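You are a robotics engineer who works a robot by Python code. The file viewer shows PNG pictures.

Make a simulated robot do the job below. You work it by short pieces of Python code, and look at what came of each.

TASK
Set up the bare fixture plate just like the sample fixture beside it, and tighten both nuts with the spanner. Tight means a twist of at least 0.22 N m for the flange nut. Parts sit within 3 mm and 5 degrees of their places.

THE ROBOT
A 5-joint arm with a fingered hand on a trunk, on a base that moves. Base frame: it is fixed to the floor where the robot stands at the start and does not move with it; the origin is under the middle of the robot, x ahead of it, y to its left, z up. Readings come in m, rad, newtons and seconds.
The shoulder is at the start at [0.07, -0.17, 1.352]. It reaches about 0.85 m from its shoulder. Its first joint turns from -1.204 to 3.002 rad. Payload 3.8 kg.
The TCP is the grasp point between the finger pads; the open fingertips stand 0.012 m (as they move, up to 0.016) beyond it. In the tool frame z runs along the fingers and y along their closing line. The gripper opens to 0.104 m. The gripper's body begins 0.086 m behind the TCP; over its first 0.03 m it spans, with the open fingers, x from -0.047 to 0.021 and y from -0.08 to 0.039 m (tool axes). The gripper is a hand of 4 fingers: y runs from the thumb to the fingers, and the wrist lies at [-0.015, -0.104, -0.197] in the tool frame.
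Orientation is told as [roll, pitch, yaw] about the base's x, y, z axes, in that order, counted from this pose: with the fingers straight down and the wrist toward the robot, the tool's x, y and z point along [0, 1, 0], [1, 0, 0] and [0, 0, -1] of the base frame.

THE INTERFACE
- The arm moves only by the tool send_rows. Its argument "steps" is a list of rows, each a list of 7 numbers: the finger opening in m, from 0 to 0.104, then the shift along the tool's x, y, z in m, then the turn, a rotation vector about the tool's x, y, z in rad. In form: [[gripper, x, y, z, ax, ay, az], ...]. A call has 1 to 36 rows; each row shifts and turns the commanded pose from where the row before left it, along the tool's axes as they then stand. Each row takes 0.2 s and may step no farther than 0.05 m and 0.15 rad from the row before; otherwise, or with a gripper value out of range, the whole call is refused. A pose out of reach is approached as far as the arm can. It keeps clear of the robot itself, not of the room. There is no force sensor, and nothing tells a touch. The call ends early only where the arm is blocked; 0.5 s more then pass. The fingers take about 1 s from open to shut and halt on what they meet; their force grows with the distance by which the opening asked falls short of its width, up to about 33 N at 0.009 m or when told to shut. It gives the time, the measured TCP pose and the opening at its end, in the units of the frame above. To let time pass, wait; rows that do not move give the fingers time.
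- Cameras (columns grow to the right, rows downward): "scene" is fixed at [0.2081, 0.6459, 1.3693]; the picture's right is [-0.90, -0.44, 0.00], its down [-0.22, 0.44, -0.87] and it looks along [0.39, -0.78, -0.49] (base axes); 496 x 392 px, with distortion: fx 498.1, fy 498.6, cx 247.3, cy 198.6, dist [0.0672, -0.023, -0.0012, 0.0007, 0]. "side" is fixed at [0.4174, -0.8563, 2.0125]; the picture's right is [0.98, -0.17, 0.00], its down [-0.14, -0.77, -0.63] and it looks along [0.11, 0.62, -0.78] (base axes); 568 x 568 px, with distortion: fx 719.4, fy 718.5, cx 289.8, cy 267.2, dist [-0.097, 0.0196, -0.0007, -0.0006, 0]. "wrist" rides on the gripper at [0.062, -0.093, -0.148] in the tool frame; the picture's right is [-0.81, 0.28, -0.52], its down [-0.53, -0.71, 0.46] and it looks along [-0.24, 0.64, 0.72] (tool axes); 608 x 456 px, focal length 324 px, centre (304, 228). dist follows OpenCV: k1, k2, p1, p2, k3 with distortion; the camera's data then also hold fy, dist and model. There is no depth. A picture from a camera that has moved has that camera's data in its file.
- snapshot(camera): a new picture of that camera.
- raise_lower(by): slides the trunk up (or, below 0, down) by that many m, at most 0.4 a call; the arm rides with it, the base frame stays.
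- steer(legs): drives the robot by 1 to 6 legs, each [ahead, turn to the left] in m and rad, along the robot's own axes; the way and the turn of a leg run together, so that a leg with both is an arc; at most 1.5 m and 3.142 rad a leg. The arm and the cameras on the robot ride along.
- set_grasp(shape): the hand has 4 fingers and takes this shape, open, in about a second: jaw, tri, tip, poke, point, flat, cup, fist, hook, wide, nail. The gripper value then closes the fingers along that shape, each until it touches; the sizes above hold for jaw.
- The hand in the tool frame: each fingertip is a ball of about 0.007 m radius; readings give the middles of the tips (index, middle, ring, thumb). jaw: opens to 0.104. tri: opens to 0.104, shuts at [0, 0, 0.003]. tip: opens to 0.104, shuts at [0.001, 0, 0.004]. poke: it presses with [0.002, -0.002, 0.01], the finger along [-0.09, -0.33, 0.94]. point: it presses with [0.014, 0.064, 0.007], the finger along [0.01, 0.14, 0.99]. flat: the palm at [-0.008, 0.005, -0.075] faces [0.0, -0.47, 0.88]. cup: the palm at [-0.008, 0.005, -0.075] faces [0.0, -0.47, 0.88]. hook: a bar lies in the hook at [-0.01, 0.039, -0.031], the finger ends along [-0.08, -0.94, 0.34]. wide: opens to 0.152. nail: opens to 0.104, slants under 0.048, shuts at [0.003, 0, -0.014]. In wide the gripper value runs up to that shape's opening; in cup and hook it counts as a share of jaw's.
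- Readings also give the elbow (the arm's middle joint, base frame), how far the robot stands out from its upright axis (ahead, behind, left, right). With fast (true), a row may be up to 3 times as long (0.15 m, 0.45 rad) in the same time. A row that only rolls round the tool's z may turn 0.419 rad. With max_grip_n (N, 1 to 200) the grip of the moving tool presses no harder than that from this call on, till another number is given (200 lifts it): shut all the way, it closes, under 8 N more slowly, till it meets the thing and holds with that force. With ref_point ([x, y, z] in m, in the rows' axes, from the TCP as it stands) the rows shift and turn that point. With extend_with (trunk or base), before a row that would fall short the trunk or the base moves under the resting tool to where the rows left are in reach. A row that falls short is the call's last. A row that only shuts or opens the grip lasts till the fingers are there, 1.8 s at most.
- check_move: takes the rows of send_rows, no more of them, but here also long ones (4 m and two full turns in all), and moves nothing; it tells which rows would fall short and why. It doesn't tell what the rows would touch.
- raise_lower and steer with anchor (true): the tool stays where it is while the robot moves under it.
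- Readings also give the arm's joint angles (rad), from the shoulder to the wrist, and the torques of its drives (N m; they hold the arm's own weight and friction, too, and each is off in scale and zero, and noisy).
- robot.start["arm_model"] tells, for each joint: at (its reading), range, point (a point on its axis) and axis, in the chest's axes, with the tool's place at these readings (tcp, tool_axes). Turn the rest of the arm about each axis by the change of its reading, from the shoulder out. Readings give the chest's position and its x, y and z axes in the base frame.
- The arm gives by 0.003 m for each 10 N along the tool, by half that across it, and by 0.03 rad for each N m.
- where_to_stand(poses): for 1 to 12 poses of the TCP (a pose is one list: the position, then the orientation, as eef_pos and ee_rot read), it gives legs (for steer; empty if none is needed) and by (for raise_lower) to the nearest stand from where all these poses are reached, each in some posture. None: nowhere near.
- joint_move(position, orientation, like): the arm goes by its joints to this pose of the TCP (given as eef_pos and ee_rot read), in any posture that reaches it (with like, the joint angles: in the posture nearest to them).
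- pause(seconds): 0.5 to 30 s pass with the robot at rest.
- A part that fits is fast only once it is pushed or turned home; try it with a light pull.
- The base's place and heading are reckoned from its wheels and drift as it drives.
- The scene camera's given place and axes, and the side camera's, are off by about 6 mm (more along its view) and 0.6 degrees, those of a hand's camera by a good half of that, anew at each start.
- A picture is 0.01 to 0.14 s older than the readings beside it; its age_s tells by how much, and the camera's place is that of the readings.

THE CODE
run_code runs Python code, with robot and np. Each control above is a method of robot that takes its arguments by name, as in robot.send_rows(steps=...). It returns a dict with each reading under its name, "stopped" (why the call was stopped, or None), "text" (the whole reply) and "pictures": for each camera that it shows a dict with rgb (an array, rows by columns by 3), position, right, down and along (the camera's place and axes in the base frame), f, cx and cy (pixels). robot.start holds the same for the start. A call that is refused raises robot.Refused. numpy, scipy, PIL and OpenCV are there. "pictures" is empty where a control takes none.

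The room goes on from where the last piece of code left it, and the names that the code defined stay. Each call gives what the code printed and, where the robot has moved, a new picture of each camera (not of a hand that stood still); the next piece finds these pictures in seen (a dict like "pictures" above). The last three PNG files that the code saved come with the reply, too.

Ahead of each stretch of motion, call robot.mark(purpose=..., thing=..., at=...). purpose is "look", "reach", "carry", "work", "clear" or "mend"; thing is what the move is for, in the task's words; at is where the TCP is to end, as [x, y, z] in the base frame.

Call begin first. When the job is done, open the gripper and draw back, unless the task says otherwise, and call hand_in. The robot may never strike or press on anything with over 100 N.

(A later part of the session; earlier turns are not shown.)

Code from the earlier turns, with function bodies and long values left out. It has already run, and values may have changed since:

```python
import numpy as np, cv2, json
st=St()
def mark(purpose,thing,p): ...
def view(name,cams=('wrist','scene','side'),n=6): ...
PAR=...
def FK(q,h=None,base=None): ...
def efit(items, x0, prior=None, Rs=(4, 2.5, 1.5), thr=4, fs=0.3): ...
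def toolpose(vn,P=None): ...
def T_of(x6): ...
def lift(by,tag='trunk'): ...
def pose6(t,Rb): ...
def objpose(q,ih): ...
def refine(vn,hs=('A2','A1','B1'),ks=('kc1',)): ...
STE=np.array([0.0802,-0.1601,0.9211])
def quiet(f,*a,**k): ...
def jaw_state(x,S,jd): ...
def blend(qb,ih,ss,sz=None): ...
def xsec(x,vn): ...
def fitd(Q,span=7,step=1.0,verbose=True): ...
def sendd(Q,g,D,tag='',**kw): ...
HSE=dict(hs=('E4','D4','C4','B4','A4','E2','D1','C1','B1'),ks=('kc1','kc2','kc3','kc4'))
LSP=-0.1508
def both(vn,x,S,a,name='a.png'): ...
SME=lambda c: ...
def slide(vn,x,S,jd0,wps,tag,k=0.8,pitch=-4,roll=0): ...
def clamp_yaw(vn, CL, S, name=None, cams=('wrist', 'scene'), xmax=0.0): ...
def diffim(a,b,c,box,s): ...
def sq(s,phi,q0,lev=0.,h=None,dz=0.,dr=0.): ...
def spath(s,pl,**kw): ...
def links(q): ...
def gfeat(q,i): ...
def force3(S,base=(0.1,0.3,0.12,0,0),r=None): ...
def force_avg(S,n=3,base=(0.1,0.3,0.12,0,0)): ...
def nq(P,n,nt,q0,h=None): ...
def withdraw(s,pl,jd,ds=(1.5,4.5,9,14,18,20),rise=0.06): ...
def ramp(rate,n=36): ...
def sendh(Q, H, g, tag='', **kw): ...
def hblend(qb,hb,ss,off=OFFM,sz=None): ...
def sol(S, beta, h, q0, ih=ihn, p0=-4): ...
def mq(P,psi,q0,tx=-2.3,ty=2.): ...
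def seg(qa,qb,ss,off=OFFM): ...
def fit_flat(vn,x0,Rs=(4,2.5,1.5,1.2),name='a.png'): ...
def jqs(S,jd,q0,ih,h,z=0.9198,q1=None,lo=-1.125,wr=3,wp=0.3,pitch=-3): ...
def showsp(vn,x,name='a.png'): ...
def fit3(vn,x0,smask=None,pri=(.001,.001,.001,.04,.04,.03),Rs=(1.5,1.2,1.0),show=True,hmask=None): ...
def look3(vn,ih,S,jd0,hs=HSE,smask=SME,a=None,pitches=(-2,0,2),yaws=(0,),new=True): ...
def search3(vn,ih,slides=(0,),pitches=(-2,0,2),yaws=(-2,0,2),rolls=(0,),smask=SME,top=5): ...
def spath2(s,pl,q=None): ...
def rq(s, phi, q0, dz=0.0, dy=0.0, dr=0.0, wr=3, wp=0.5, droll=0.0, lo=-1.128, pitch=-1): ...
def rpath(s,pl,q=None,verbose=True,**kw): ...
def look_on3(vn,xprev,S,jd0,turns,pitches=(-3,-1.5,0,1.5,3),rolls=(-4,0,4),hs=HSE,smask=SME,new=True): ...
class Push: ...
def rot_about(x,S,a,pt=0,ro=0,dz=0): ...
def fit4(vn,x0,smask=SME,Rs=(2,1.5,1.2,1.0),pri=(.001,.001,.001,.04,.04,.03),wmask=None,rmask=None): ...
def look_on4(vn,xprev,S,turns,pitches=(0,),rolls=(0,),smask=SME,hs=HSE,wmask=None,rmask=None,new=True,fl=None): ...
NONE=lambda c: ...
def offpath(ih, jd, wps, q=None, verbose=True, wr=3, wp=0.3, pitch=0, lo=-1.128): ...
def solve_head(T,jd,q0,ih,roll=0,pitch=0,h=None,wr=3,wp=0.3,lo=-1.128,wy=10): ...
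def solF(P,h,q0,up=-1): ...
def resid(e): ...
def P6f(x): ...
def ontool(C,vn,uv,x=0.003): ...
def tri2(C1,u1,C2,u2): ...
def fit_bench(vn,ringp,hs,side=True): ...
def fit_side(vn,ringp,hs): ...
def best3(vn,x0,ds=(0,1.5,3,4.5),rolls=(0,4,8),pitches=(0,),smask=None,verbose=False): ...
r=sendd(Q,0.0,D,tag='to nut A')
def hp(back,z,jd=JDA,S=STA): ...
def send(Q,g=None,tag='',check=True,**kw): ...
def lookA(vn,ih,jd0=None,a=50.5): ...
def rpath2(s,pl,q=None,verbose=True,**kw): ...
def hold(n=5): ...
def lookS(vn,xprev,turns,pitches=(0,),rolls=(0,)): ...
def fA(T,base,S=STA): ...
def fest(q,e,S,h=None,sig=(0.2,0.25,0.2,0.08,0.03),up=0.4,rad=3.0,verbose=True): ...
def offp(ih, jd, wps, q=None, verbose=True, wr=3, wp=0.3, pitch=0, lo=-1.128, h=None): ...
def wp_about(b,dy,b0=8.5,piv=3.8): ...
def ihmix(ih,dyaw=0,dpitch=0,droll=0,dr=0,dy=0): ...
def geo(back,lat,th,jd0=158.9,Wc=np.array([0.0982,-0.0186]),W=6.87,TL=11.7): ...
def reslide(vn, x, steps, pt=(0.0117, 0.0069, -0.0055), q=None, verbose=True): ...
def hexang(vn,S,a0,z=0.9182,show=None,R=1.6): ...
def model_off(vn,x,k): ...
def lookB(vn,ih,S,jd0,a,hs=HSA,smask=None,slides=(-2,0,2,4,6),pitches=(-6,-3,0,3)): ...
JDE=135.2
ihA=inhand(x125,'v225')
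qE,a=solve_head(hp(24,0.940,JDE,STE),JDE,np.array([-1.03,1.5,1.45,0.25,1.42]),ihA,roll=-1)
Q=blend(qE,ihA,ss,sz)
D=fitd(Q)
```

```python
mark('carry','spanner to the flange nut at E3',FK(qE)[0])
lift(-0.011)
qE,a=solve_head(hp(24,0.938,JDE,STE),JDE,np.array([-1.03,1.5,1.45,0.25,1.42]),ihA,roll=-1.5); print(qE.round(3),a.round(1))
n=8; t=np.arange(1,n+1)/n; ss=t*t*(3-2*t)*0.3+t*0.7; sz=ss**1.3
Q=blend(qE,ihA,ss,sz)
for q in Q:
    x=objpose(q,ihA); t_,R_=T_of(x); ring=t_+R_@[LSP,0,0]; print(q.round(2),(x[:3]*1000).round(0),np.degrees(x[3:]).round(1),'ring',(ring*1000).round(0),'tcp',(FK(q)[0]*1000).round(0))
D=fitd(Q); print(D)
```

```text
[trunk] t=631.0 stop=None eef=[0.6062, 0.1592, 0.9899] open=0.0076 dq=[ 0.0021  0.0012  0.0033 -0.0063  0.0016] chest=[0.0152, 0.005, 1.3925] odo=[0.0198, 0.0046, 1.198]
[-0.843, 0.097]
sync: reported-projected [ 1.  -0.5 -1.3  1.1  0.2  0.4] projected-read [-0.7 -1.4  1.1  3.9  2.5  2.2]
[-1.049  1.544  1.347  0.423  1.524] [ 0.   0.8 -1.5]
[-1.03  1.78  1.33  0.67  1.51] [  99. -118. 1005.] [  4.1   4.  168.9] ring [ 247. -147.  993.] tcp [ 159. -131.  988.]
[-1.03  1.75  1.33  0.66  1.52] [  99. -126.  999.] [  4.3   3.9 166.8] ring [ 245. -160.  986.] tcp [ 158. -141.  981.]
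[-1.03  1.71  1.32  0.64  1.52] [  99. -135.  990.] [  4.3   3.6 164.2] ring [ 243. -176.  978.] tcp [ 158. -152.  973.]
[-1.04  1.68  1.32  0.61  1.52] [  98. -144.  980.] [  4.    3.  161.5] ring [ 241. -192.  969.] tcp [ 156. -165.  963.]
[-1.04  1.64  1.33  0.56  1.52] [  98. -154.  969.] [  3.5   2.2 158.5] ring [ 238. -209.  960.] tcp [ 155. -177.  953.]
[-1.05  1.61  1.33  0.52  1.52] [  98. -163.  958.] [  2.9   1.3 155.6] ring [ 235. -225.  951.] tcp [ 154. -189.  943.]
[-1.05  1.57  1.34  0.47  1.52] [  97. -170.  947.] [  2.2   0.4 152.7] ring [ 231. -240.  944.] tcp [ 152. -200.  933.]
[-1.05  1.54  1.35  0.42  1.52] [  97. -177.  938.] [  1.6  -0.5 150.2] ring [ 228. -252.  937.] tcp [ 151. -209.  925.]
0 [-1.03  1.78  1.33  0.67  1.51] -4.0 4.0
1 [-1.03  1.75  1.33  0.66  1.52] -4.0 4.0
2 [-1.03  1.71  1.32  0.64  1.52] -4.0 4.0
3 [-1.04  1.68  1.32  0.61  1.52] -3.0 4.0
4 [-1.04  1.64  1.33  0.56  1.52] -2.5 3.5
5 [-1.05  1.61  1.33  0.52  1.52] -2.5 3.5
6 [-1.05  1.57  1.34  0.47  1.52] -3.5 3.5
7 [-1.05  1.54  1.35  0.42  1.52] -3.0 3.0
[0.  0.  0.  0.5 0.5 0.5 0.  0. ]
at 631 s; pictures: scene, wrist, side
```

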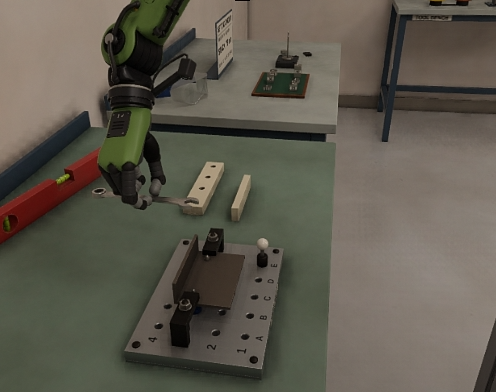

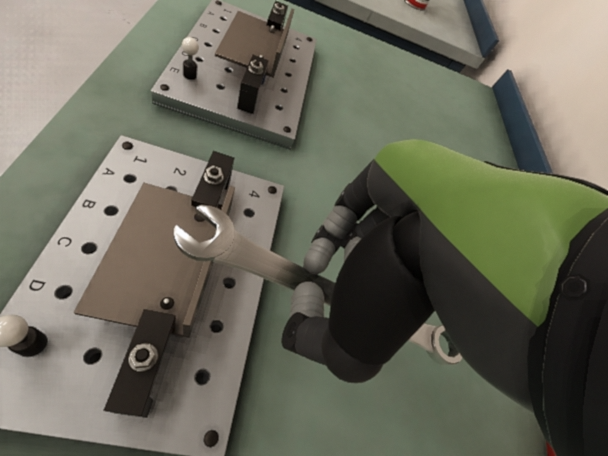

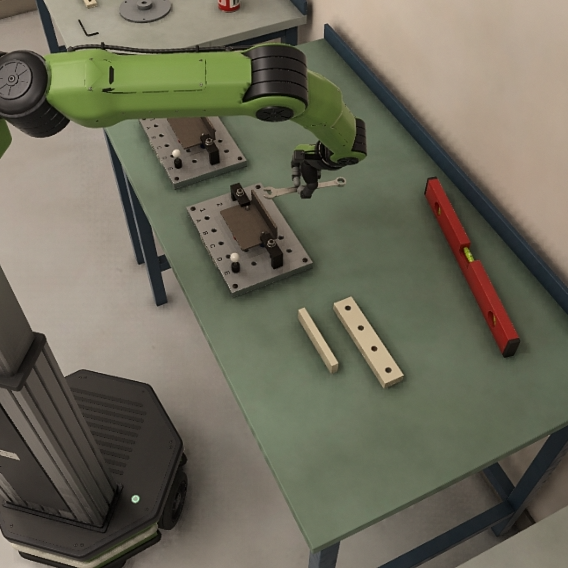

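```python
r=sendd(Q,0.0,D,'carry to E')
print(r['fingertips'][0],r['fingertips'][3],r['opening'])
x126=lookB('v226',ihA,STE,JDE,45.2,hs=HSE,smask=SME)
```

```text
[carry to E] t=633.0 stop=None eef=[0.6247, 0.0746, 0.9228] open=0.0076 dq=[-0.0022  0.0036  0.0063 -0.0042  0.0054] chest=[0.0164, 0.005, 1.3901] odo=[0.0198, 0.0046, 1.198]
   reached-planned mm [-1.4  1.7 -2.5] trunk 1.3901 dq [-0.002  0.004  0.006 -0.004  0.005]
sync: reported-projected [-0.3  0.2  0.6 -0.3 -0.1 -0.2] projected-read [ 0.4 -1.9  0.7 -1.8 -2.5  1.1]
[0.0032, 0.0112, -0.0125] [0.0022, -0.0125, -0.0147] 0.0076
D [ 0.     -0.0001  0.0002  0.0012 -0.0018  0.0001]
rigid : back 21.8 lat(centre) -0.3 lat(tips) -0.3 | yaw err -0.0 pitch 0.9 roll -1.4 | tip bottoms 930.2 930.5 centre bottom 930.2
res 0.27 n 300 r 60.8 centre-mid y 1.1 z 4.8 | pitch -9.0 roll -8.0 yaw -1.3| idx edge-ball [-4.2  2.7] thumb edge-ball [6.4 6.8] sep 23.8
fitted: back 22.1 lat(centre) -0.8 lat(tips) -0.8 | yaw err -0.0 pitch 1.1 roll -2.0 | tip bottoms 929.6 930.1 centre bottom 929.6
at 633 s; pictures: scene, wrist, side, a.png
```

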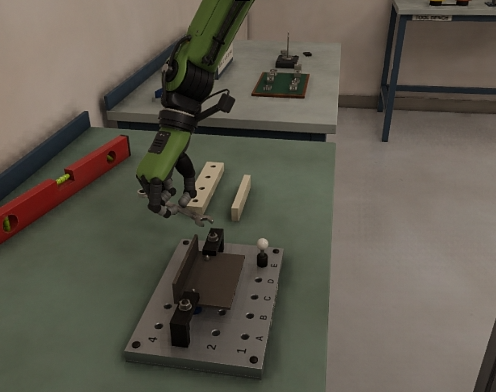

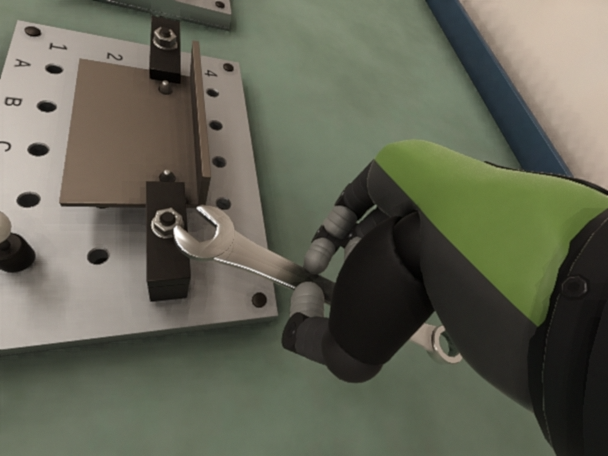

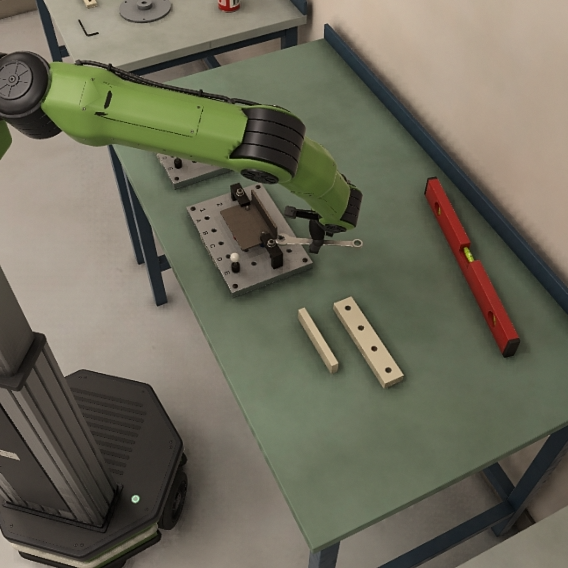

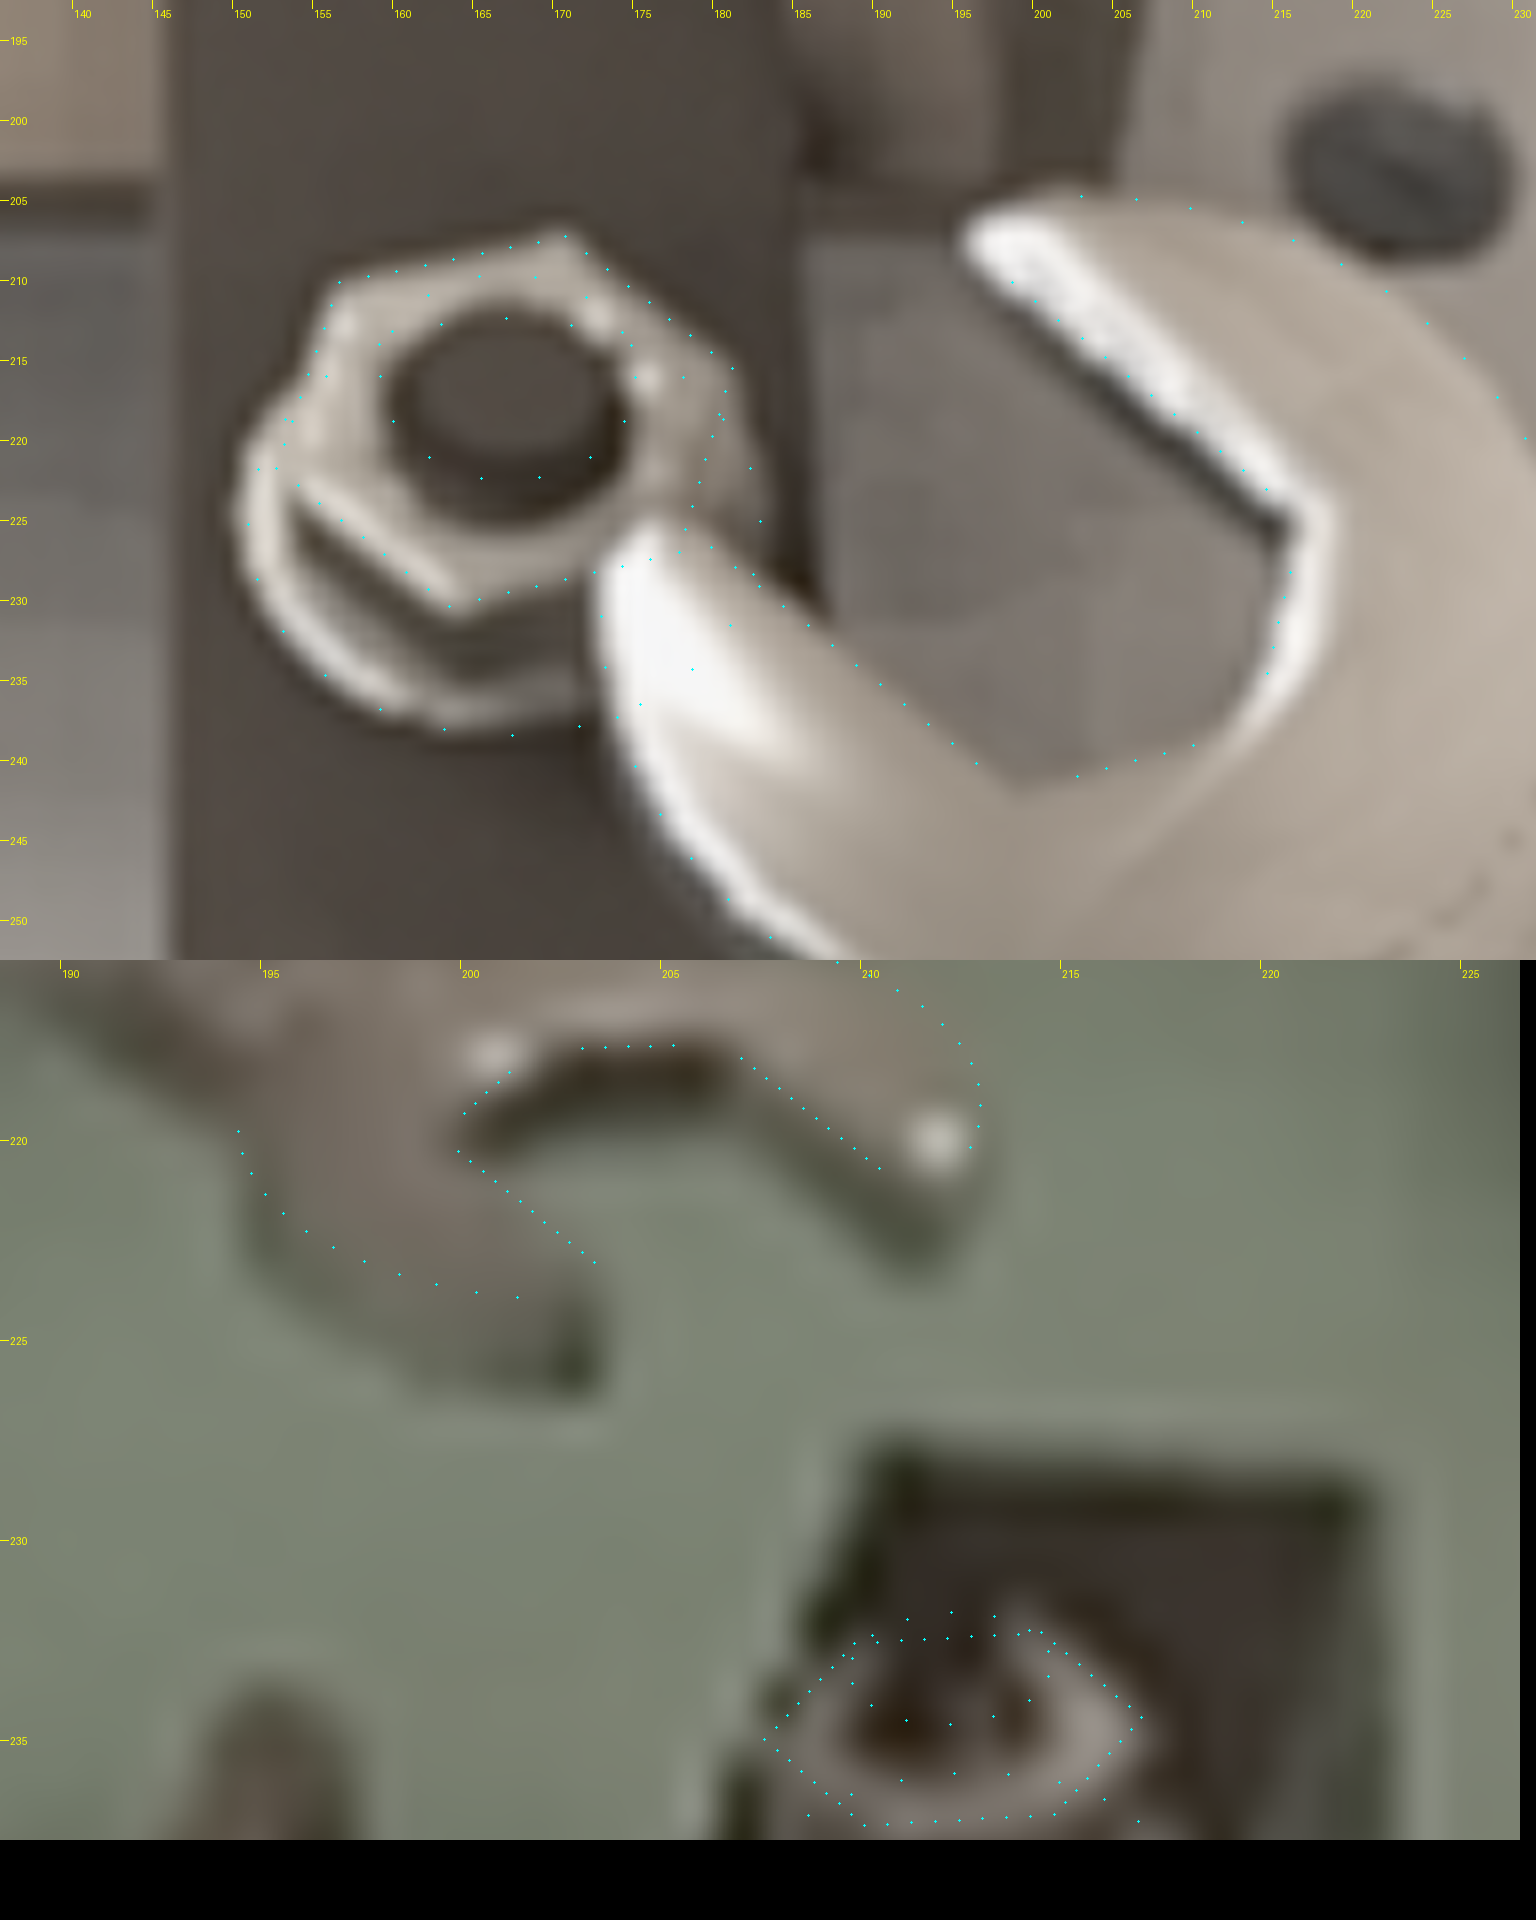

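```python
mark('reach','spanner jaw onto the flange nut at E3',FK(solve_head(hp(1,0.916,JDE,STE),JDE,st.q,ihA,roll=-2.5)[0])[0])
ihE=slide('v226',x126,STE,JDE,[(21.2,925,-0.9,0),(19.8,919.5,-1.1,0),(18.5,915.8,-1.2,0)],'down to nut E',k=0.8,roll=-2)
x127=lookB('v227',ihE,STE,JDE,45.2,hs=HSE,smask=SME)
```

```text
back 21.2 lat(centre) -0.8 lat(tips) -0.8 | yaw err 0.0 pitch -0.3 roll -2.0 | tip bottoms 924.8 925.2 centre bottom 925.1
    back 19.7 lat(centre) -1.0 lat(tips) -1.0 | yaw err 0.0 pitch -1.9 roll -2.0 | tip bottoms 919.3 919.7 centre bottom 919.8
    back 18.4 lat(centre) -1.1 lat(tips) -1.1 | yaw err 0.0 pitch -3.0 roll -2.0 | tip bottoms 915.6 916.0 centre bottom 916.3
[down to nut E] t=633.9 stop=None eef=[0.6217, 0.0765, 0.9136] open=0.0076 dq=[ 0.0026 -0.0055  0.0035 -0.0009 -0.0036] chest=[0.0164, 0.0054, 1.3901] odo=[0.0198, 0.0046, 1.198]
   reached-planned mm [-1.6  0.7 -0.6]
[0.0032, 0.0112, -0.0125] [0.0022, -0.0125, -0.0147] 0.0076 [ 4.1   7.63 -1.17  0.15  0.03]
D [ 0.0002  0.0002  0.0002  0.0002 -0.0021  0.0003]
rigid : back 18.2 lat(centre) -1.3 lat(tips) -1.3 | yaw err -0.0 pitch -2.9 roll -2.2 | tip bottoms 915.5 916.0 centre bottom 916.3
res 0.32 n 297 r 61.0 centre-mid y 2.1 z 6.2 | pitch -10.2 roll -10.3 yaw -0.6| idx edge-ball [-3.2  3.9] thumb edge-ball [7.5 8.5] sep 23.8
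fitted: back 17.6 lat(centre) -2.7 lat(tips) -2.8 | yaw err -0.6 pitch -3.6 roll -4.7 | tip bottoms 912.2 913.3 centre bottom 913.4
at 634 s; pictures: scene, wrist, side, a.png
```

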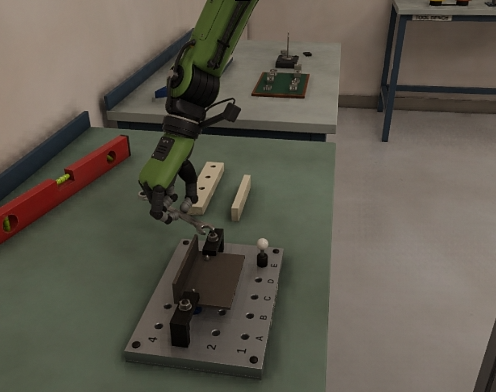

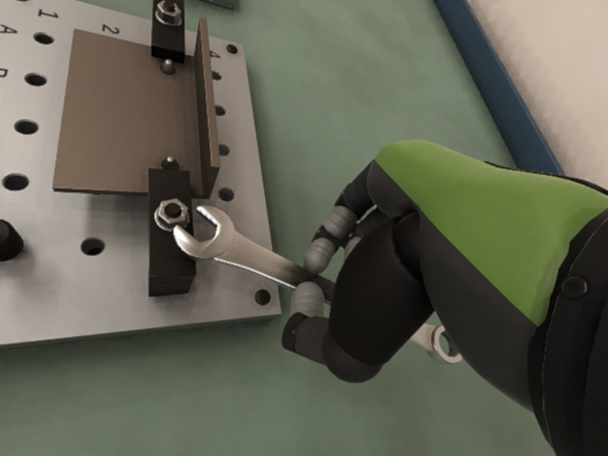

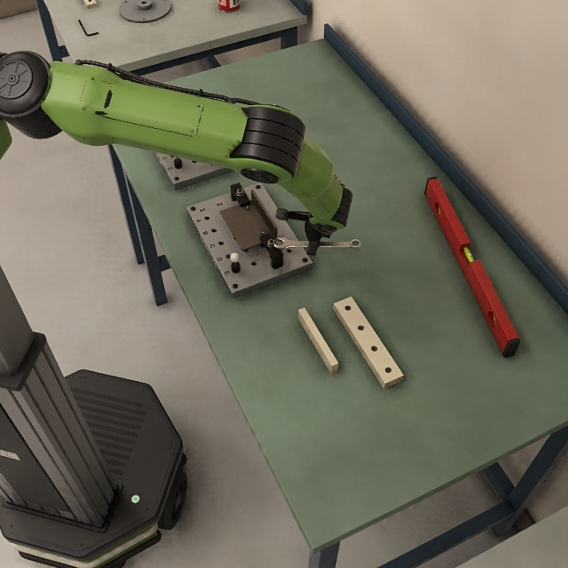

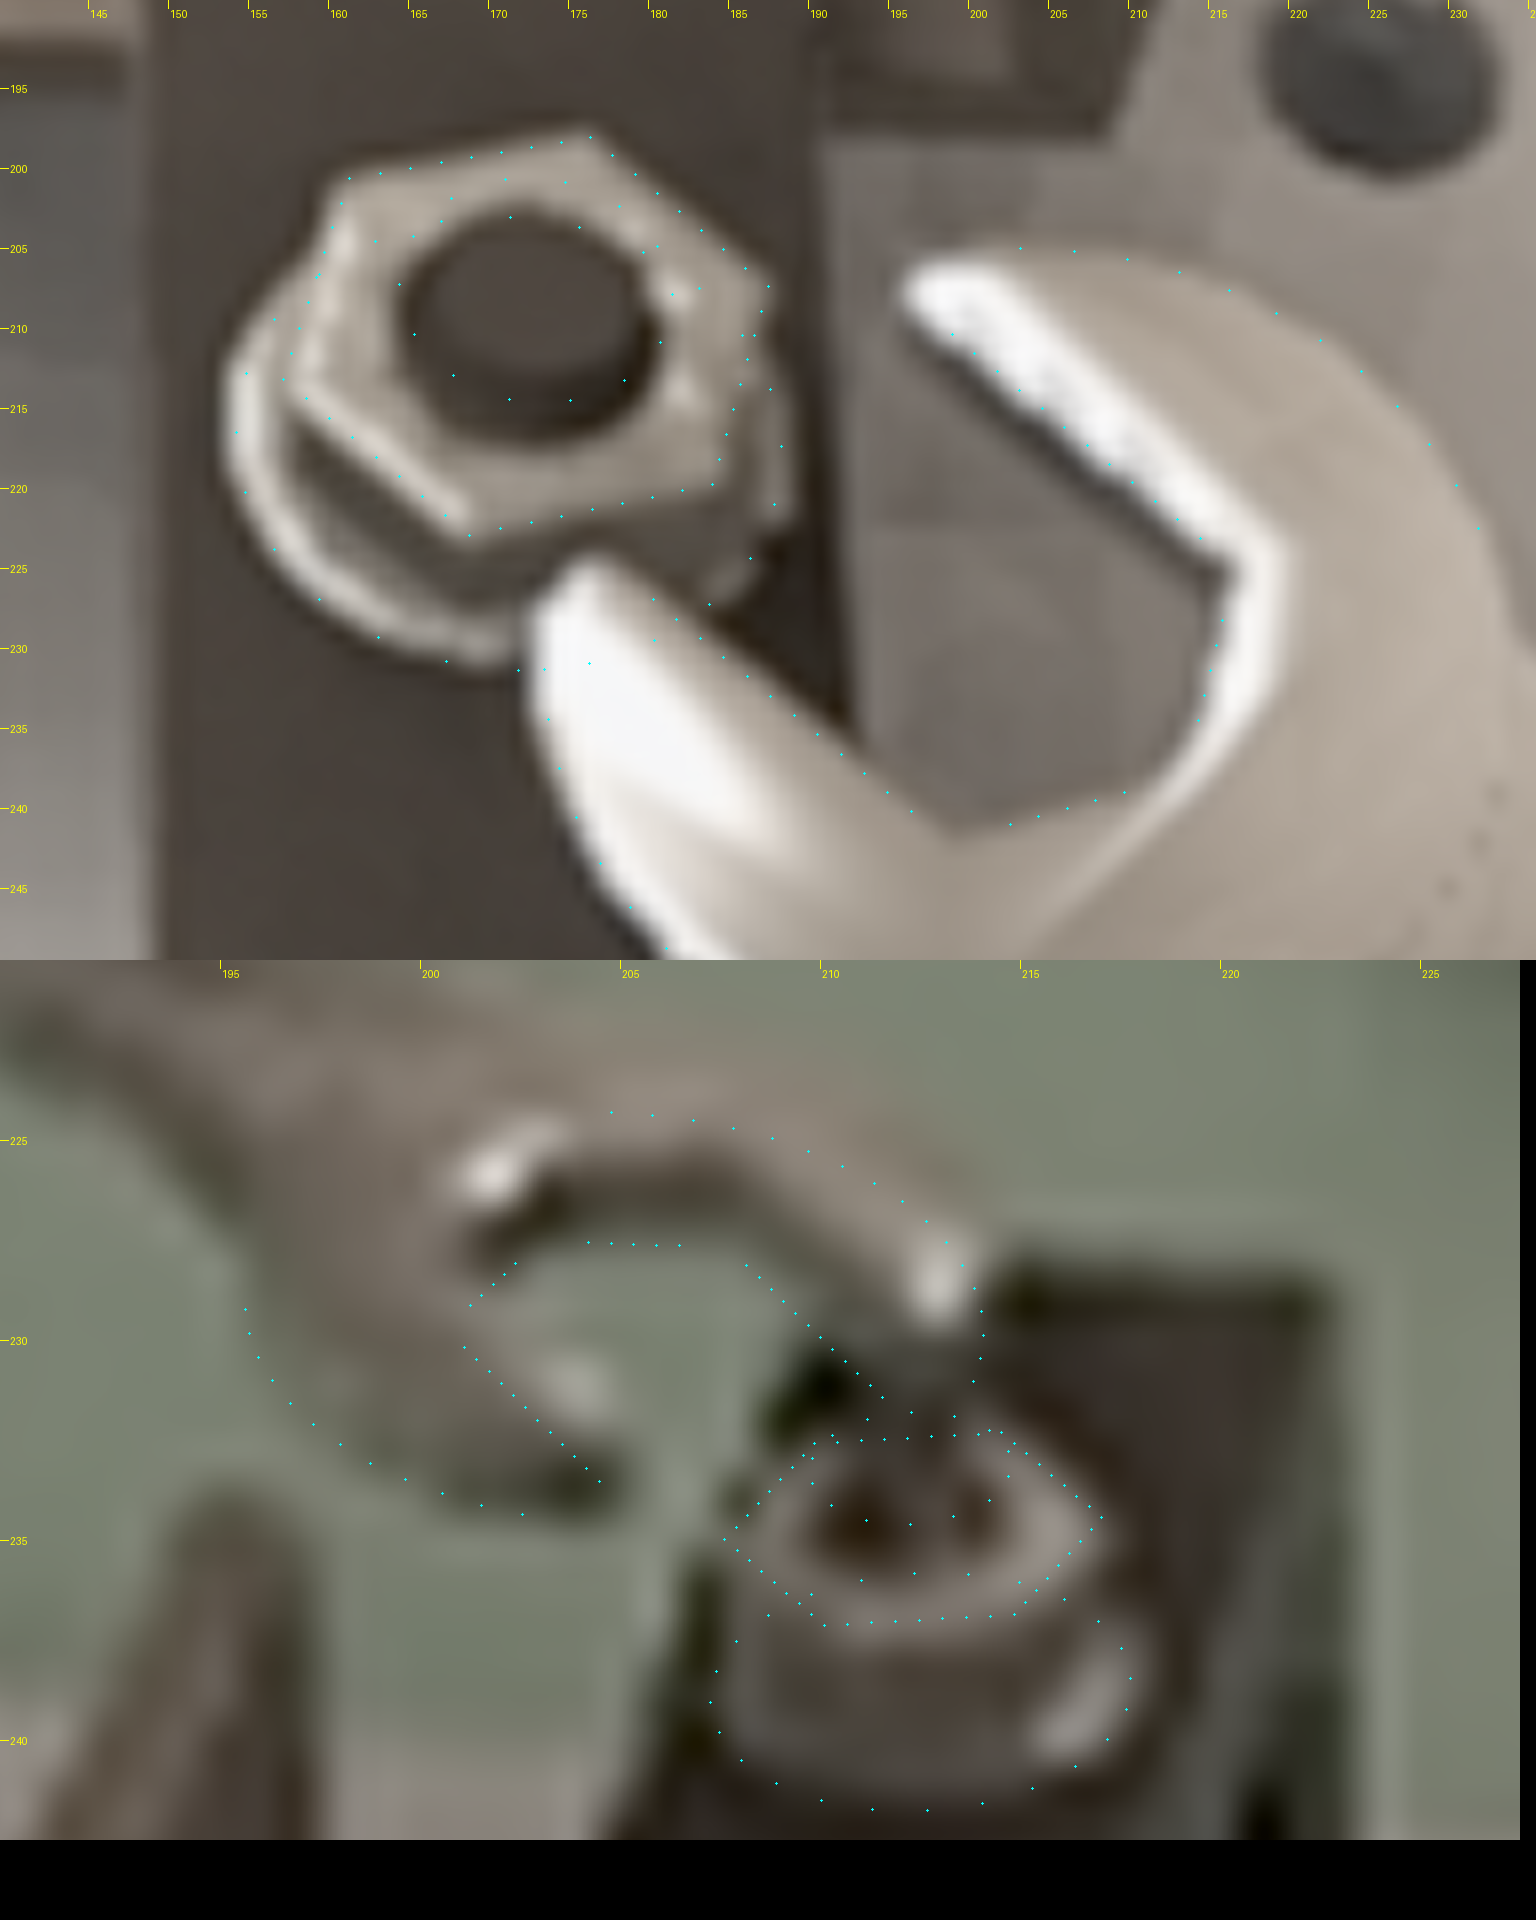

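```python
p,R=toolpose('v227'); xr=pose6(p+R@ihE[0],R@ihE[1])
x127=fit4('v227',xr,smask=SME,Rs=(1.0,0.8)); print('res %.2f n %d'%(efit.res,efit.n),xsec(x127,'v227')); print(jaw_state(x127,STE,JDE)); both('v227',x127,STE,45.2)
_=hexang('v227',STE,45.2)
```

```text
res 0.30 n 300 r 60.8 centre-mid y 1.0 z 4.8 | pitch -8.8 roll -7.2 yaw -1.4| idx edge-ball [-4.3  2.8] thumb edge-ball [6.3 6.7] sep 23.8
back 18.2 lat(centre) -1.1 lat(tips) -1.1 | yaw err 0.0 pitch -2.9 roll -1.4 | tip bottoms 915.9 916.2 centre bottom 916.6
v227 offset [-0.08 -0.14] flats 46.3 af 13.18 [ 56.  63.  73. 106.  39.  41.]
at 634 s; pictures: a.png
```

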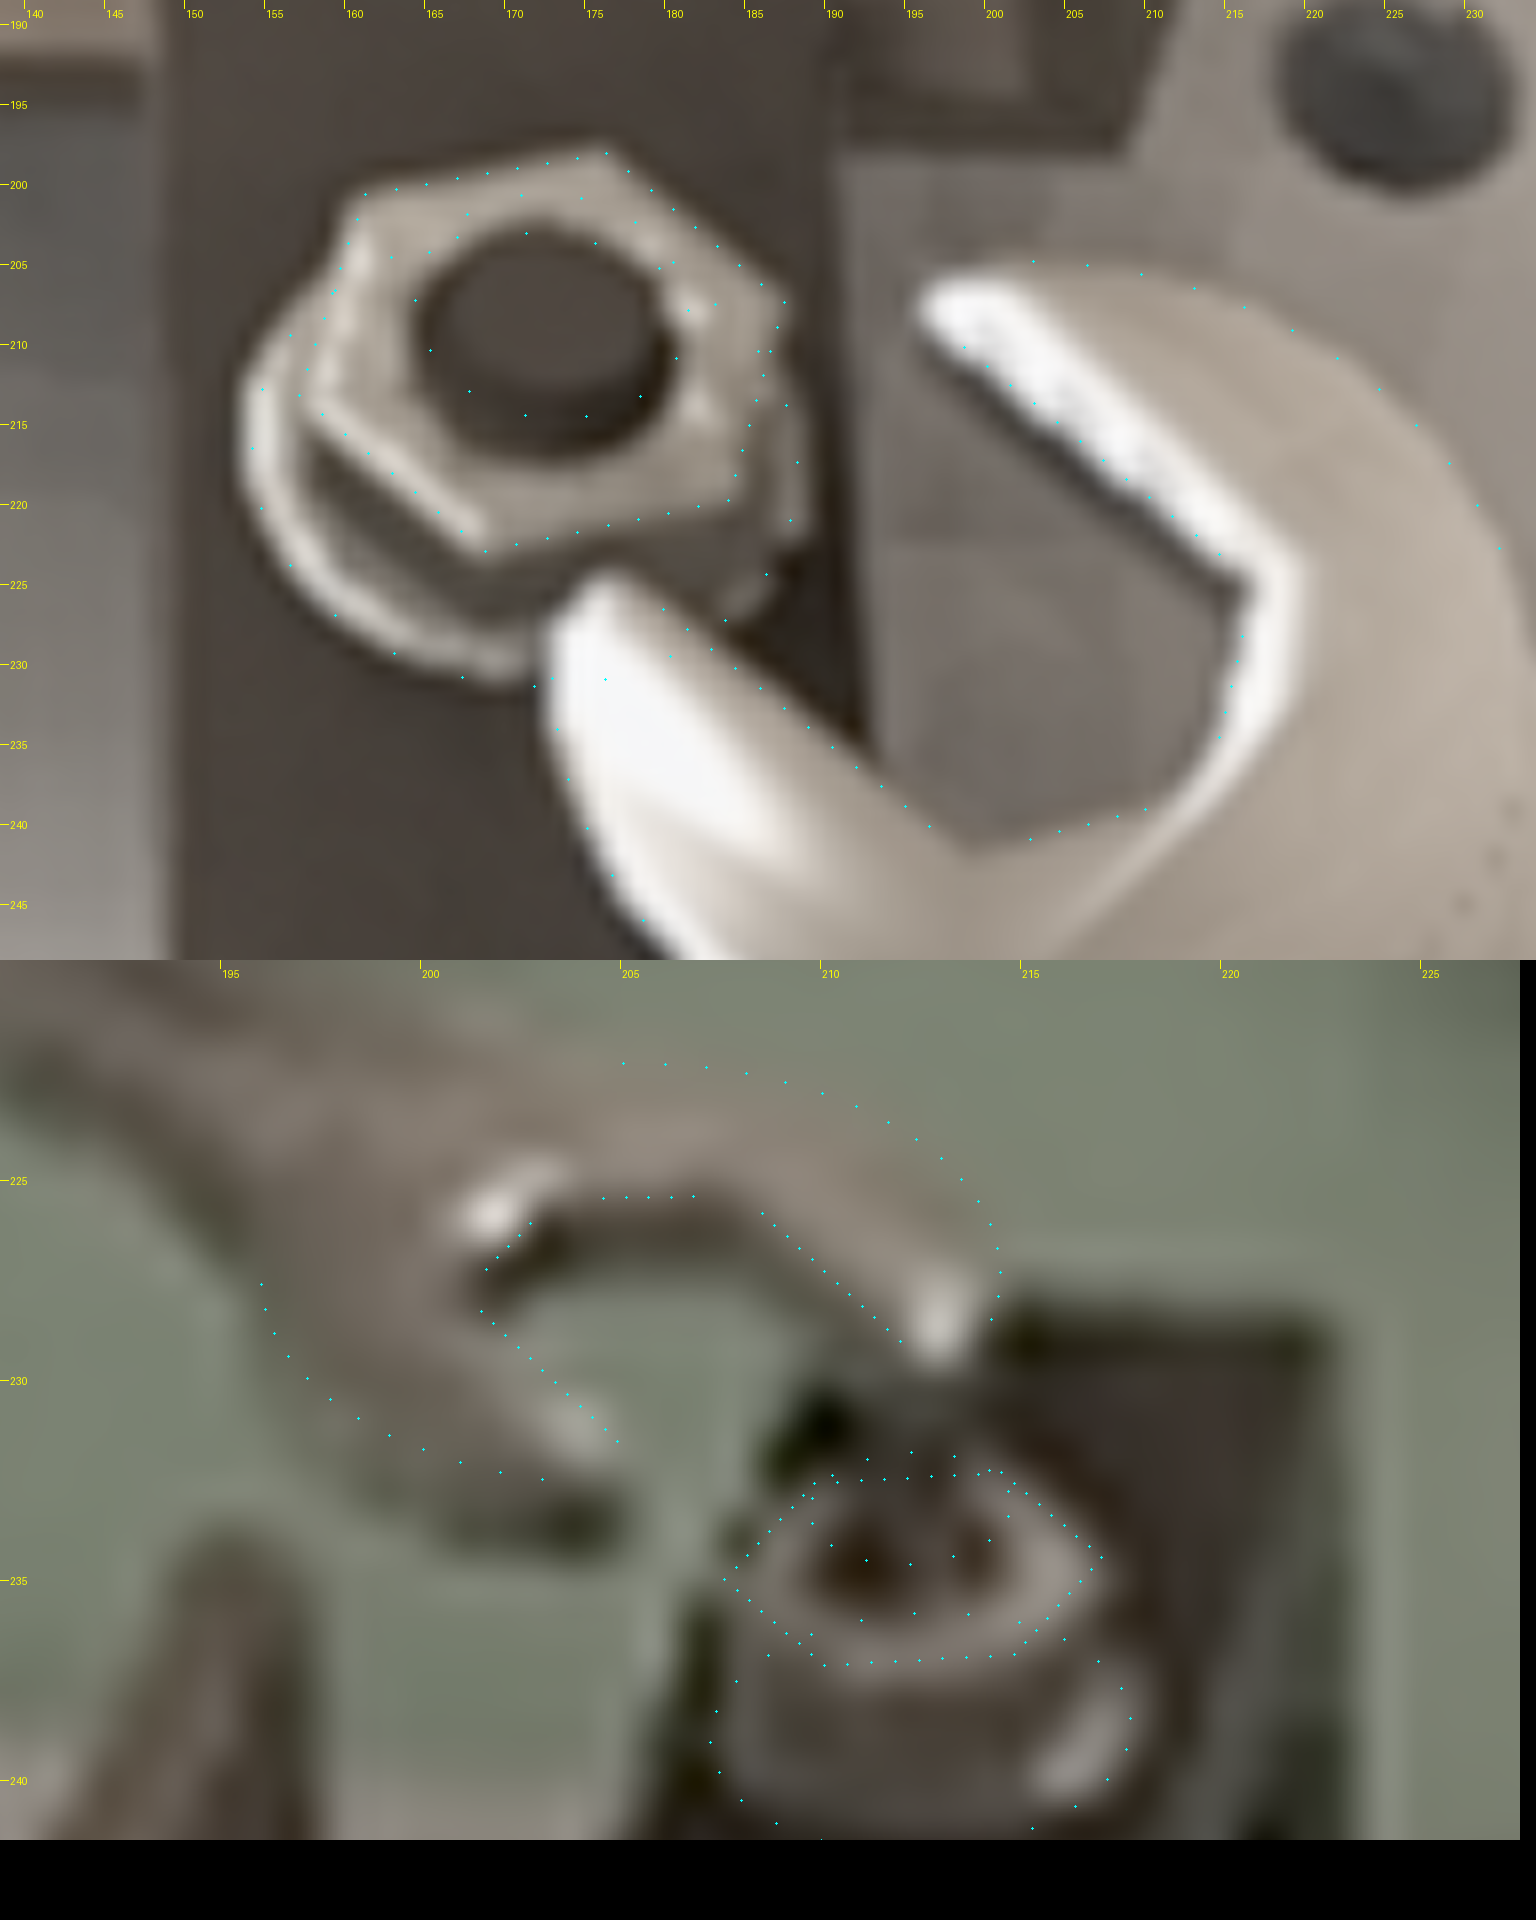

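```python
JDE=135.7
TB0=hold(4)
ihE=slide('v227',x127,STE,JDE,[(16.9,915.5,-1.1,0),(15.6,915.1,-1.0,0)],'to hex',k=0.9,roll=-2.5)
def lookR(vn,ih,S=STE,jd=None,fl=45.7):
    jd=JDE if jd is None else jd
    view(vn); quiet(refine,vn,**HSE); p,R=toolpose(vn); xr=pose6(p+R@ih[0],R@ih[1]); print('D',PAR['D'+vn]); print('rigid :',jaw_state(xr,S,jd))
    x=fit4(vn,xr,smask=SME,Rs=(1.2,0.8)); print('res %.2f n %d'%(efit.res,efit.n),xsec(x,vn)); print('fitted:',jaw_state(x,S,jd)); both(vn,x,S,fl); return x
x128=lookR('v228',ihE)
```

```text
resid mean [ 0.3   0.15 -0.22  0.05 -0.01] sd [0.25 0.23 0.09 0.06 0.01]
    back 16.8 lat(centre) -1.0 lat(tips) -1.0 | yaw err 0.0 pitch -2.7 roll -2.5 | tip bottoms 915.2 915.8 centre bottom 916.0
    back 15.5 lat(centre) -0.9 lat(tips) -0.9 | yaw err 0.0 pitch -2.8 roll -2.5 | tip bottoms 914.8 915.4 centre bottom 915.6
[to hex] t=635.9 stop=None eef=[0.6193, 0.0789, 0.9125] open=0.0076 dq=[-0.001   0.0015  0.0069 -0.0087  0.0001] chest=[0.0164, 0.0054, 1.3901] odo=[0.0198, 0.0046, 1.198]
   reached-planned mm [-0.9  1.2 -0.4]
[0.0032, 0.0112, -0.0125] [0.0022, -0.0125, -0.0147] 0.0076 [ 3.55  7.73 -0.81  0.15  0.07]
D [ 0.0002 -0.0002  0.0001 -0.0003 -0.0018 -0.0007]
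rigid : back 15.7 lat(centre) -1.5 lat(tips) -1.5 | yaw err -0.0 pitch -3.0 roll -2.5 | tip bottoms 914.5 915.1 centre bottom 915.3
res 0.22 n 295 r 60.8 centre-mid y 1.2 z 5.0 | pitch -9.1 roll -7.6 yaw -1.3| idx edge-ball [-4.1  3. ] thumb edge-ball [6.5 7. ] sep 23.8
fitted: back 15.7 lat(centre) -1.7 lat(tips) -1.8 | yaw err -0.1 pitch -3.2 roll -3.0 | tip bottoms 913.8 914.5 centre bottom 914.7
at 636 s; pictures: scene, wrist, side, a.png
```

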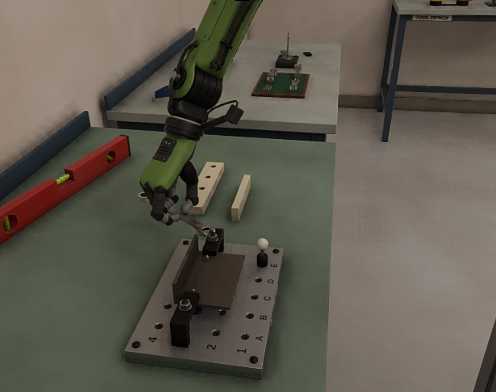

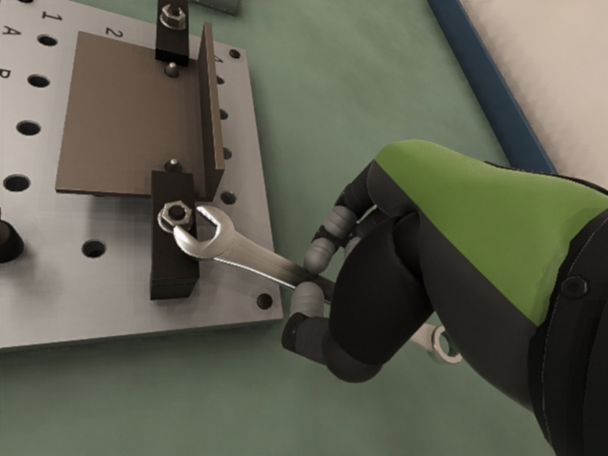

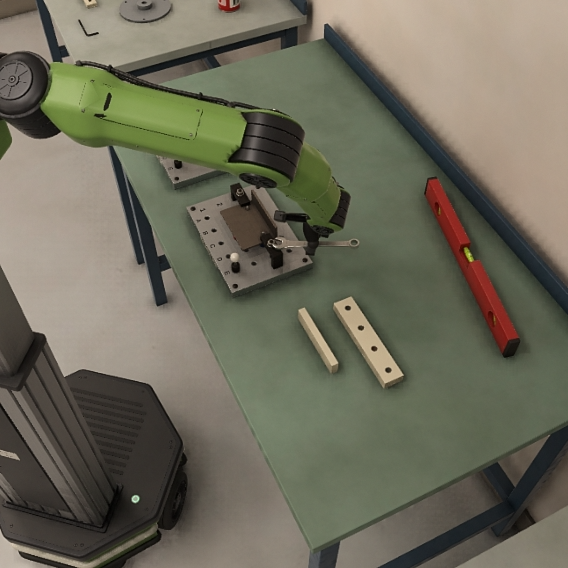

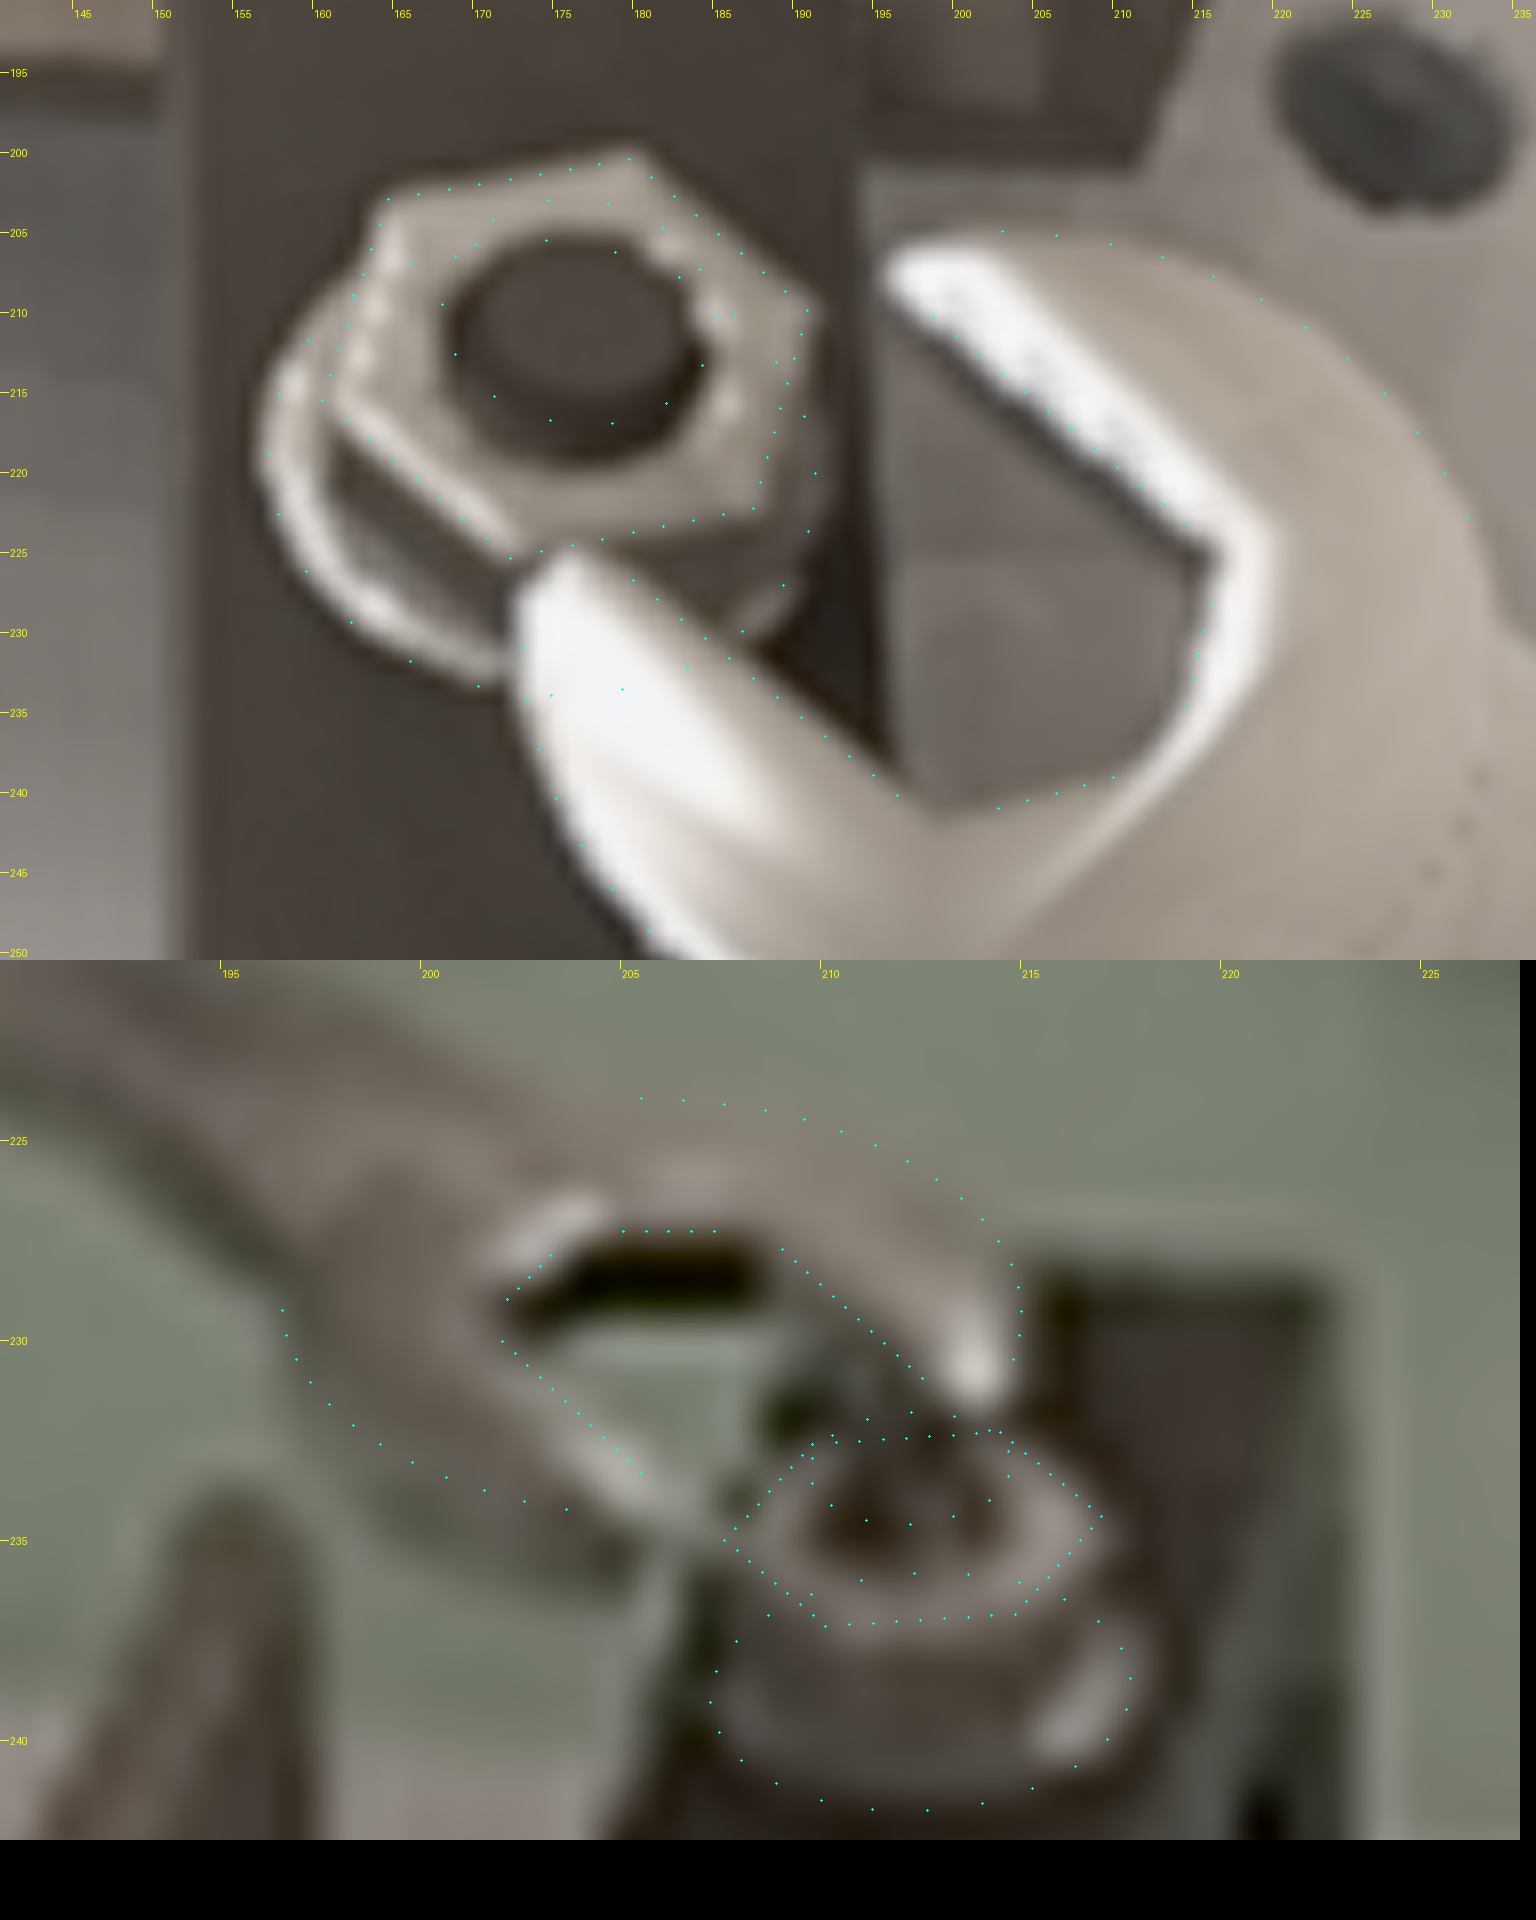

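```python
ihE=slide('v228',x128,STE,JDE,[(15.5,914.7,-0.5,0),(14.0,914.5,0.1,0),(11.4,914.1,0.1,0)],'onto flats',k=1,roll=-2.8)
x129=lookR('v229',ihE)
```

```text
back 15.4 lat(centre) -0.4 lat(tips) -0.4 | yaw err 0.0 pitch -2.6 roll -2.8 | tip bottoms 914.4 915.0 centre bottom 915.2
    back 13.9 lat(centre) 0.2 lat(tips) 0.2 | yaw err 0.0 pitch -2.4 roll -2.8 | tip bottoms 914.2 914.8 centre bottom 914.9
    back 11.3 lat(centre) 0.2 lat(tips) 0.2 | yaw err 0.0 pitch -2.4 roll -2.8 | tip bottoms 913.8 914.4 centre bottom 914.5
[onto flats] t=636.9 stop=None eef=[0.6143, 0.0774, 0.9125] open=0.0077 dq=[-0.0005 -0.0009  0.0039 -0.0037  0.0014] chest=[0.0164, 0.0054, 1.3901] odo=[0.0198, 0.0046, 1.198]
   reached-planned mm [-1.1  0.5 -0.4]
[0.0032, 0.0112, -0.0125] [0.0022, -0.0125, -0.0147] 0.0077 [ 2.92  7.46 -0.61  0.18  0.04]
D [-0.0001  0.0001  0.0002 -0.0002 -0.0023  0.0002]
rigid : back 11.2 lat(centre) 0.8 lat(tips) 0.7 | yaw err -0.1 pitch -2.4 roll -2.8 | tip bottoms 914.0 914.7 centre bottom 914.8
res 0.22 n 303 r 60.8 centre-mid y 1.3 z 4.9 | pitch -8.7 roll -8.8 yaw -0.8| idx edge-ball [-4.   2.8] thumb edge-ball [6.7 7. ] sep 23.8
fitted: back 11.0 lat(centre) 0.1 lat(tips) -0.1 | yaw err -0.6 pitch -1.8 roll -3.9 | tip bottoms 914.4 915.3 centre bottom 915.2
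at 637 s; pictures: scene, wrist, side, a.png
```

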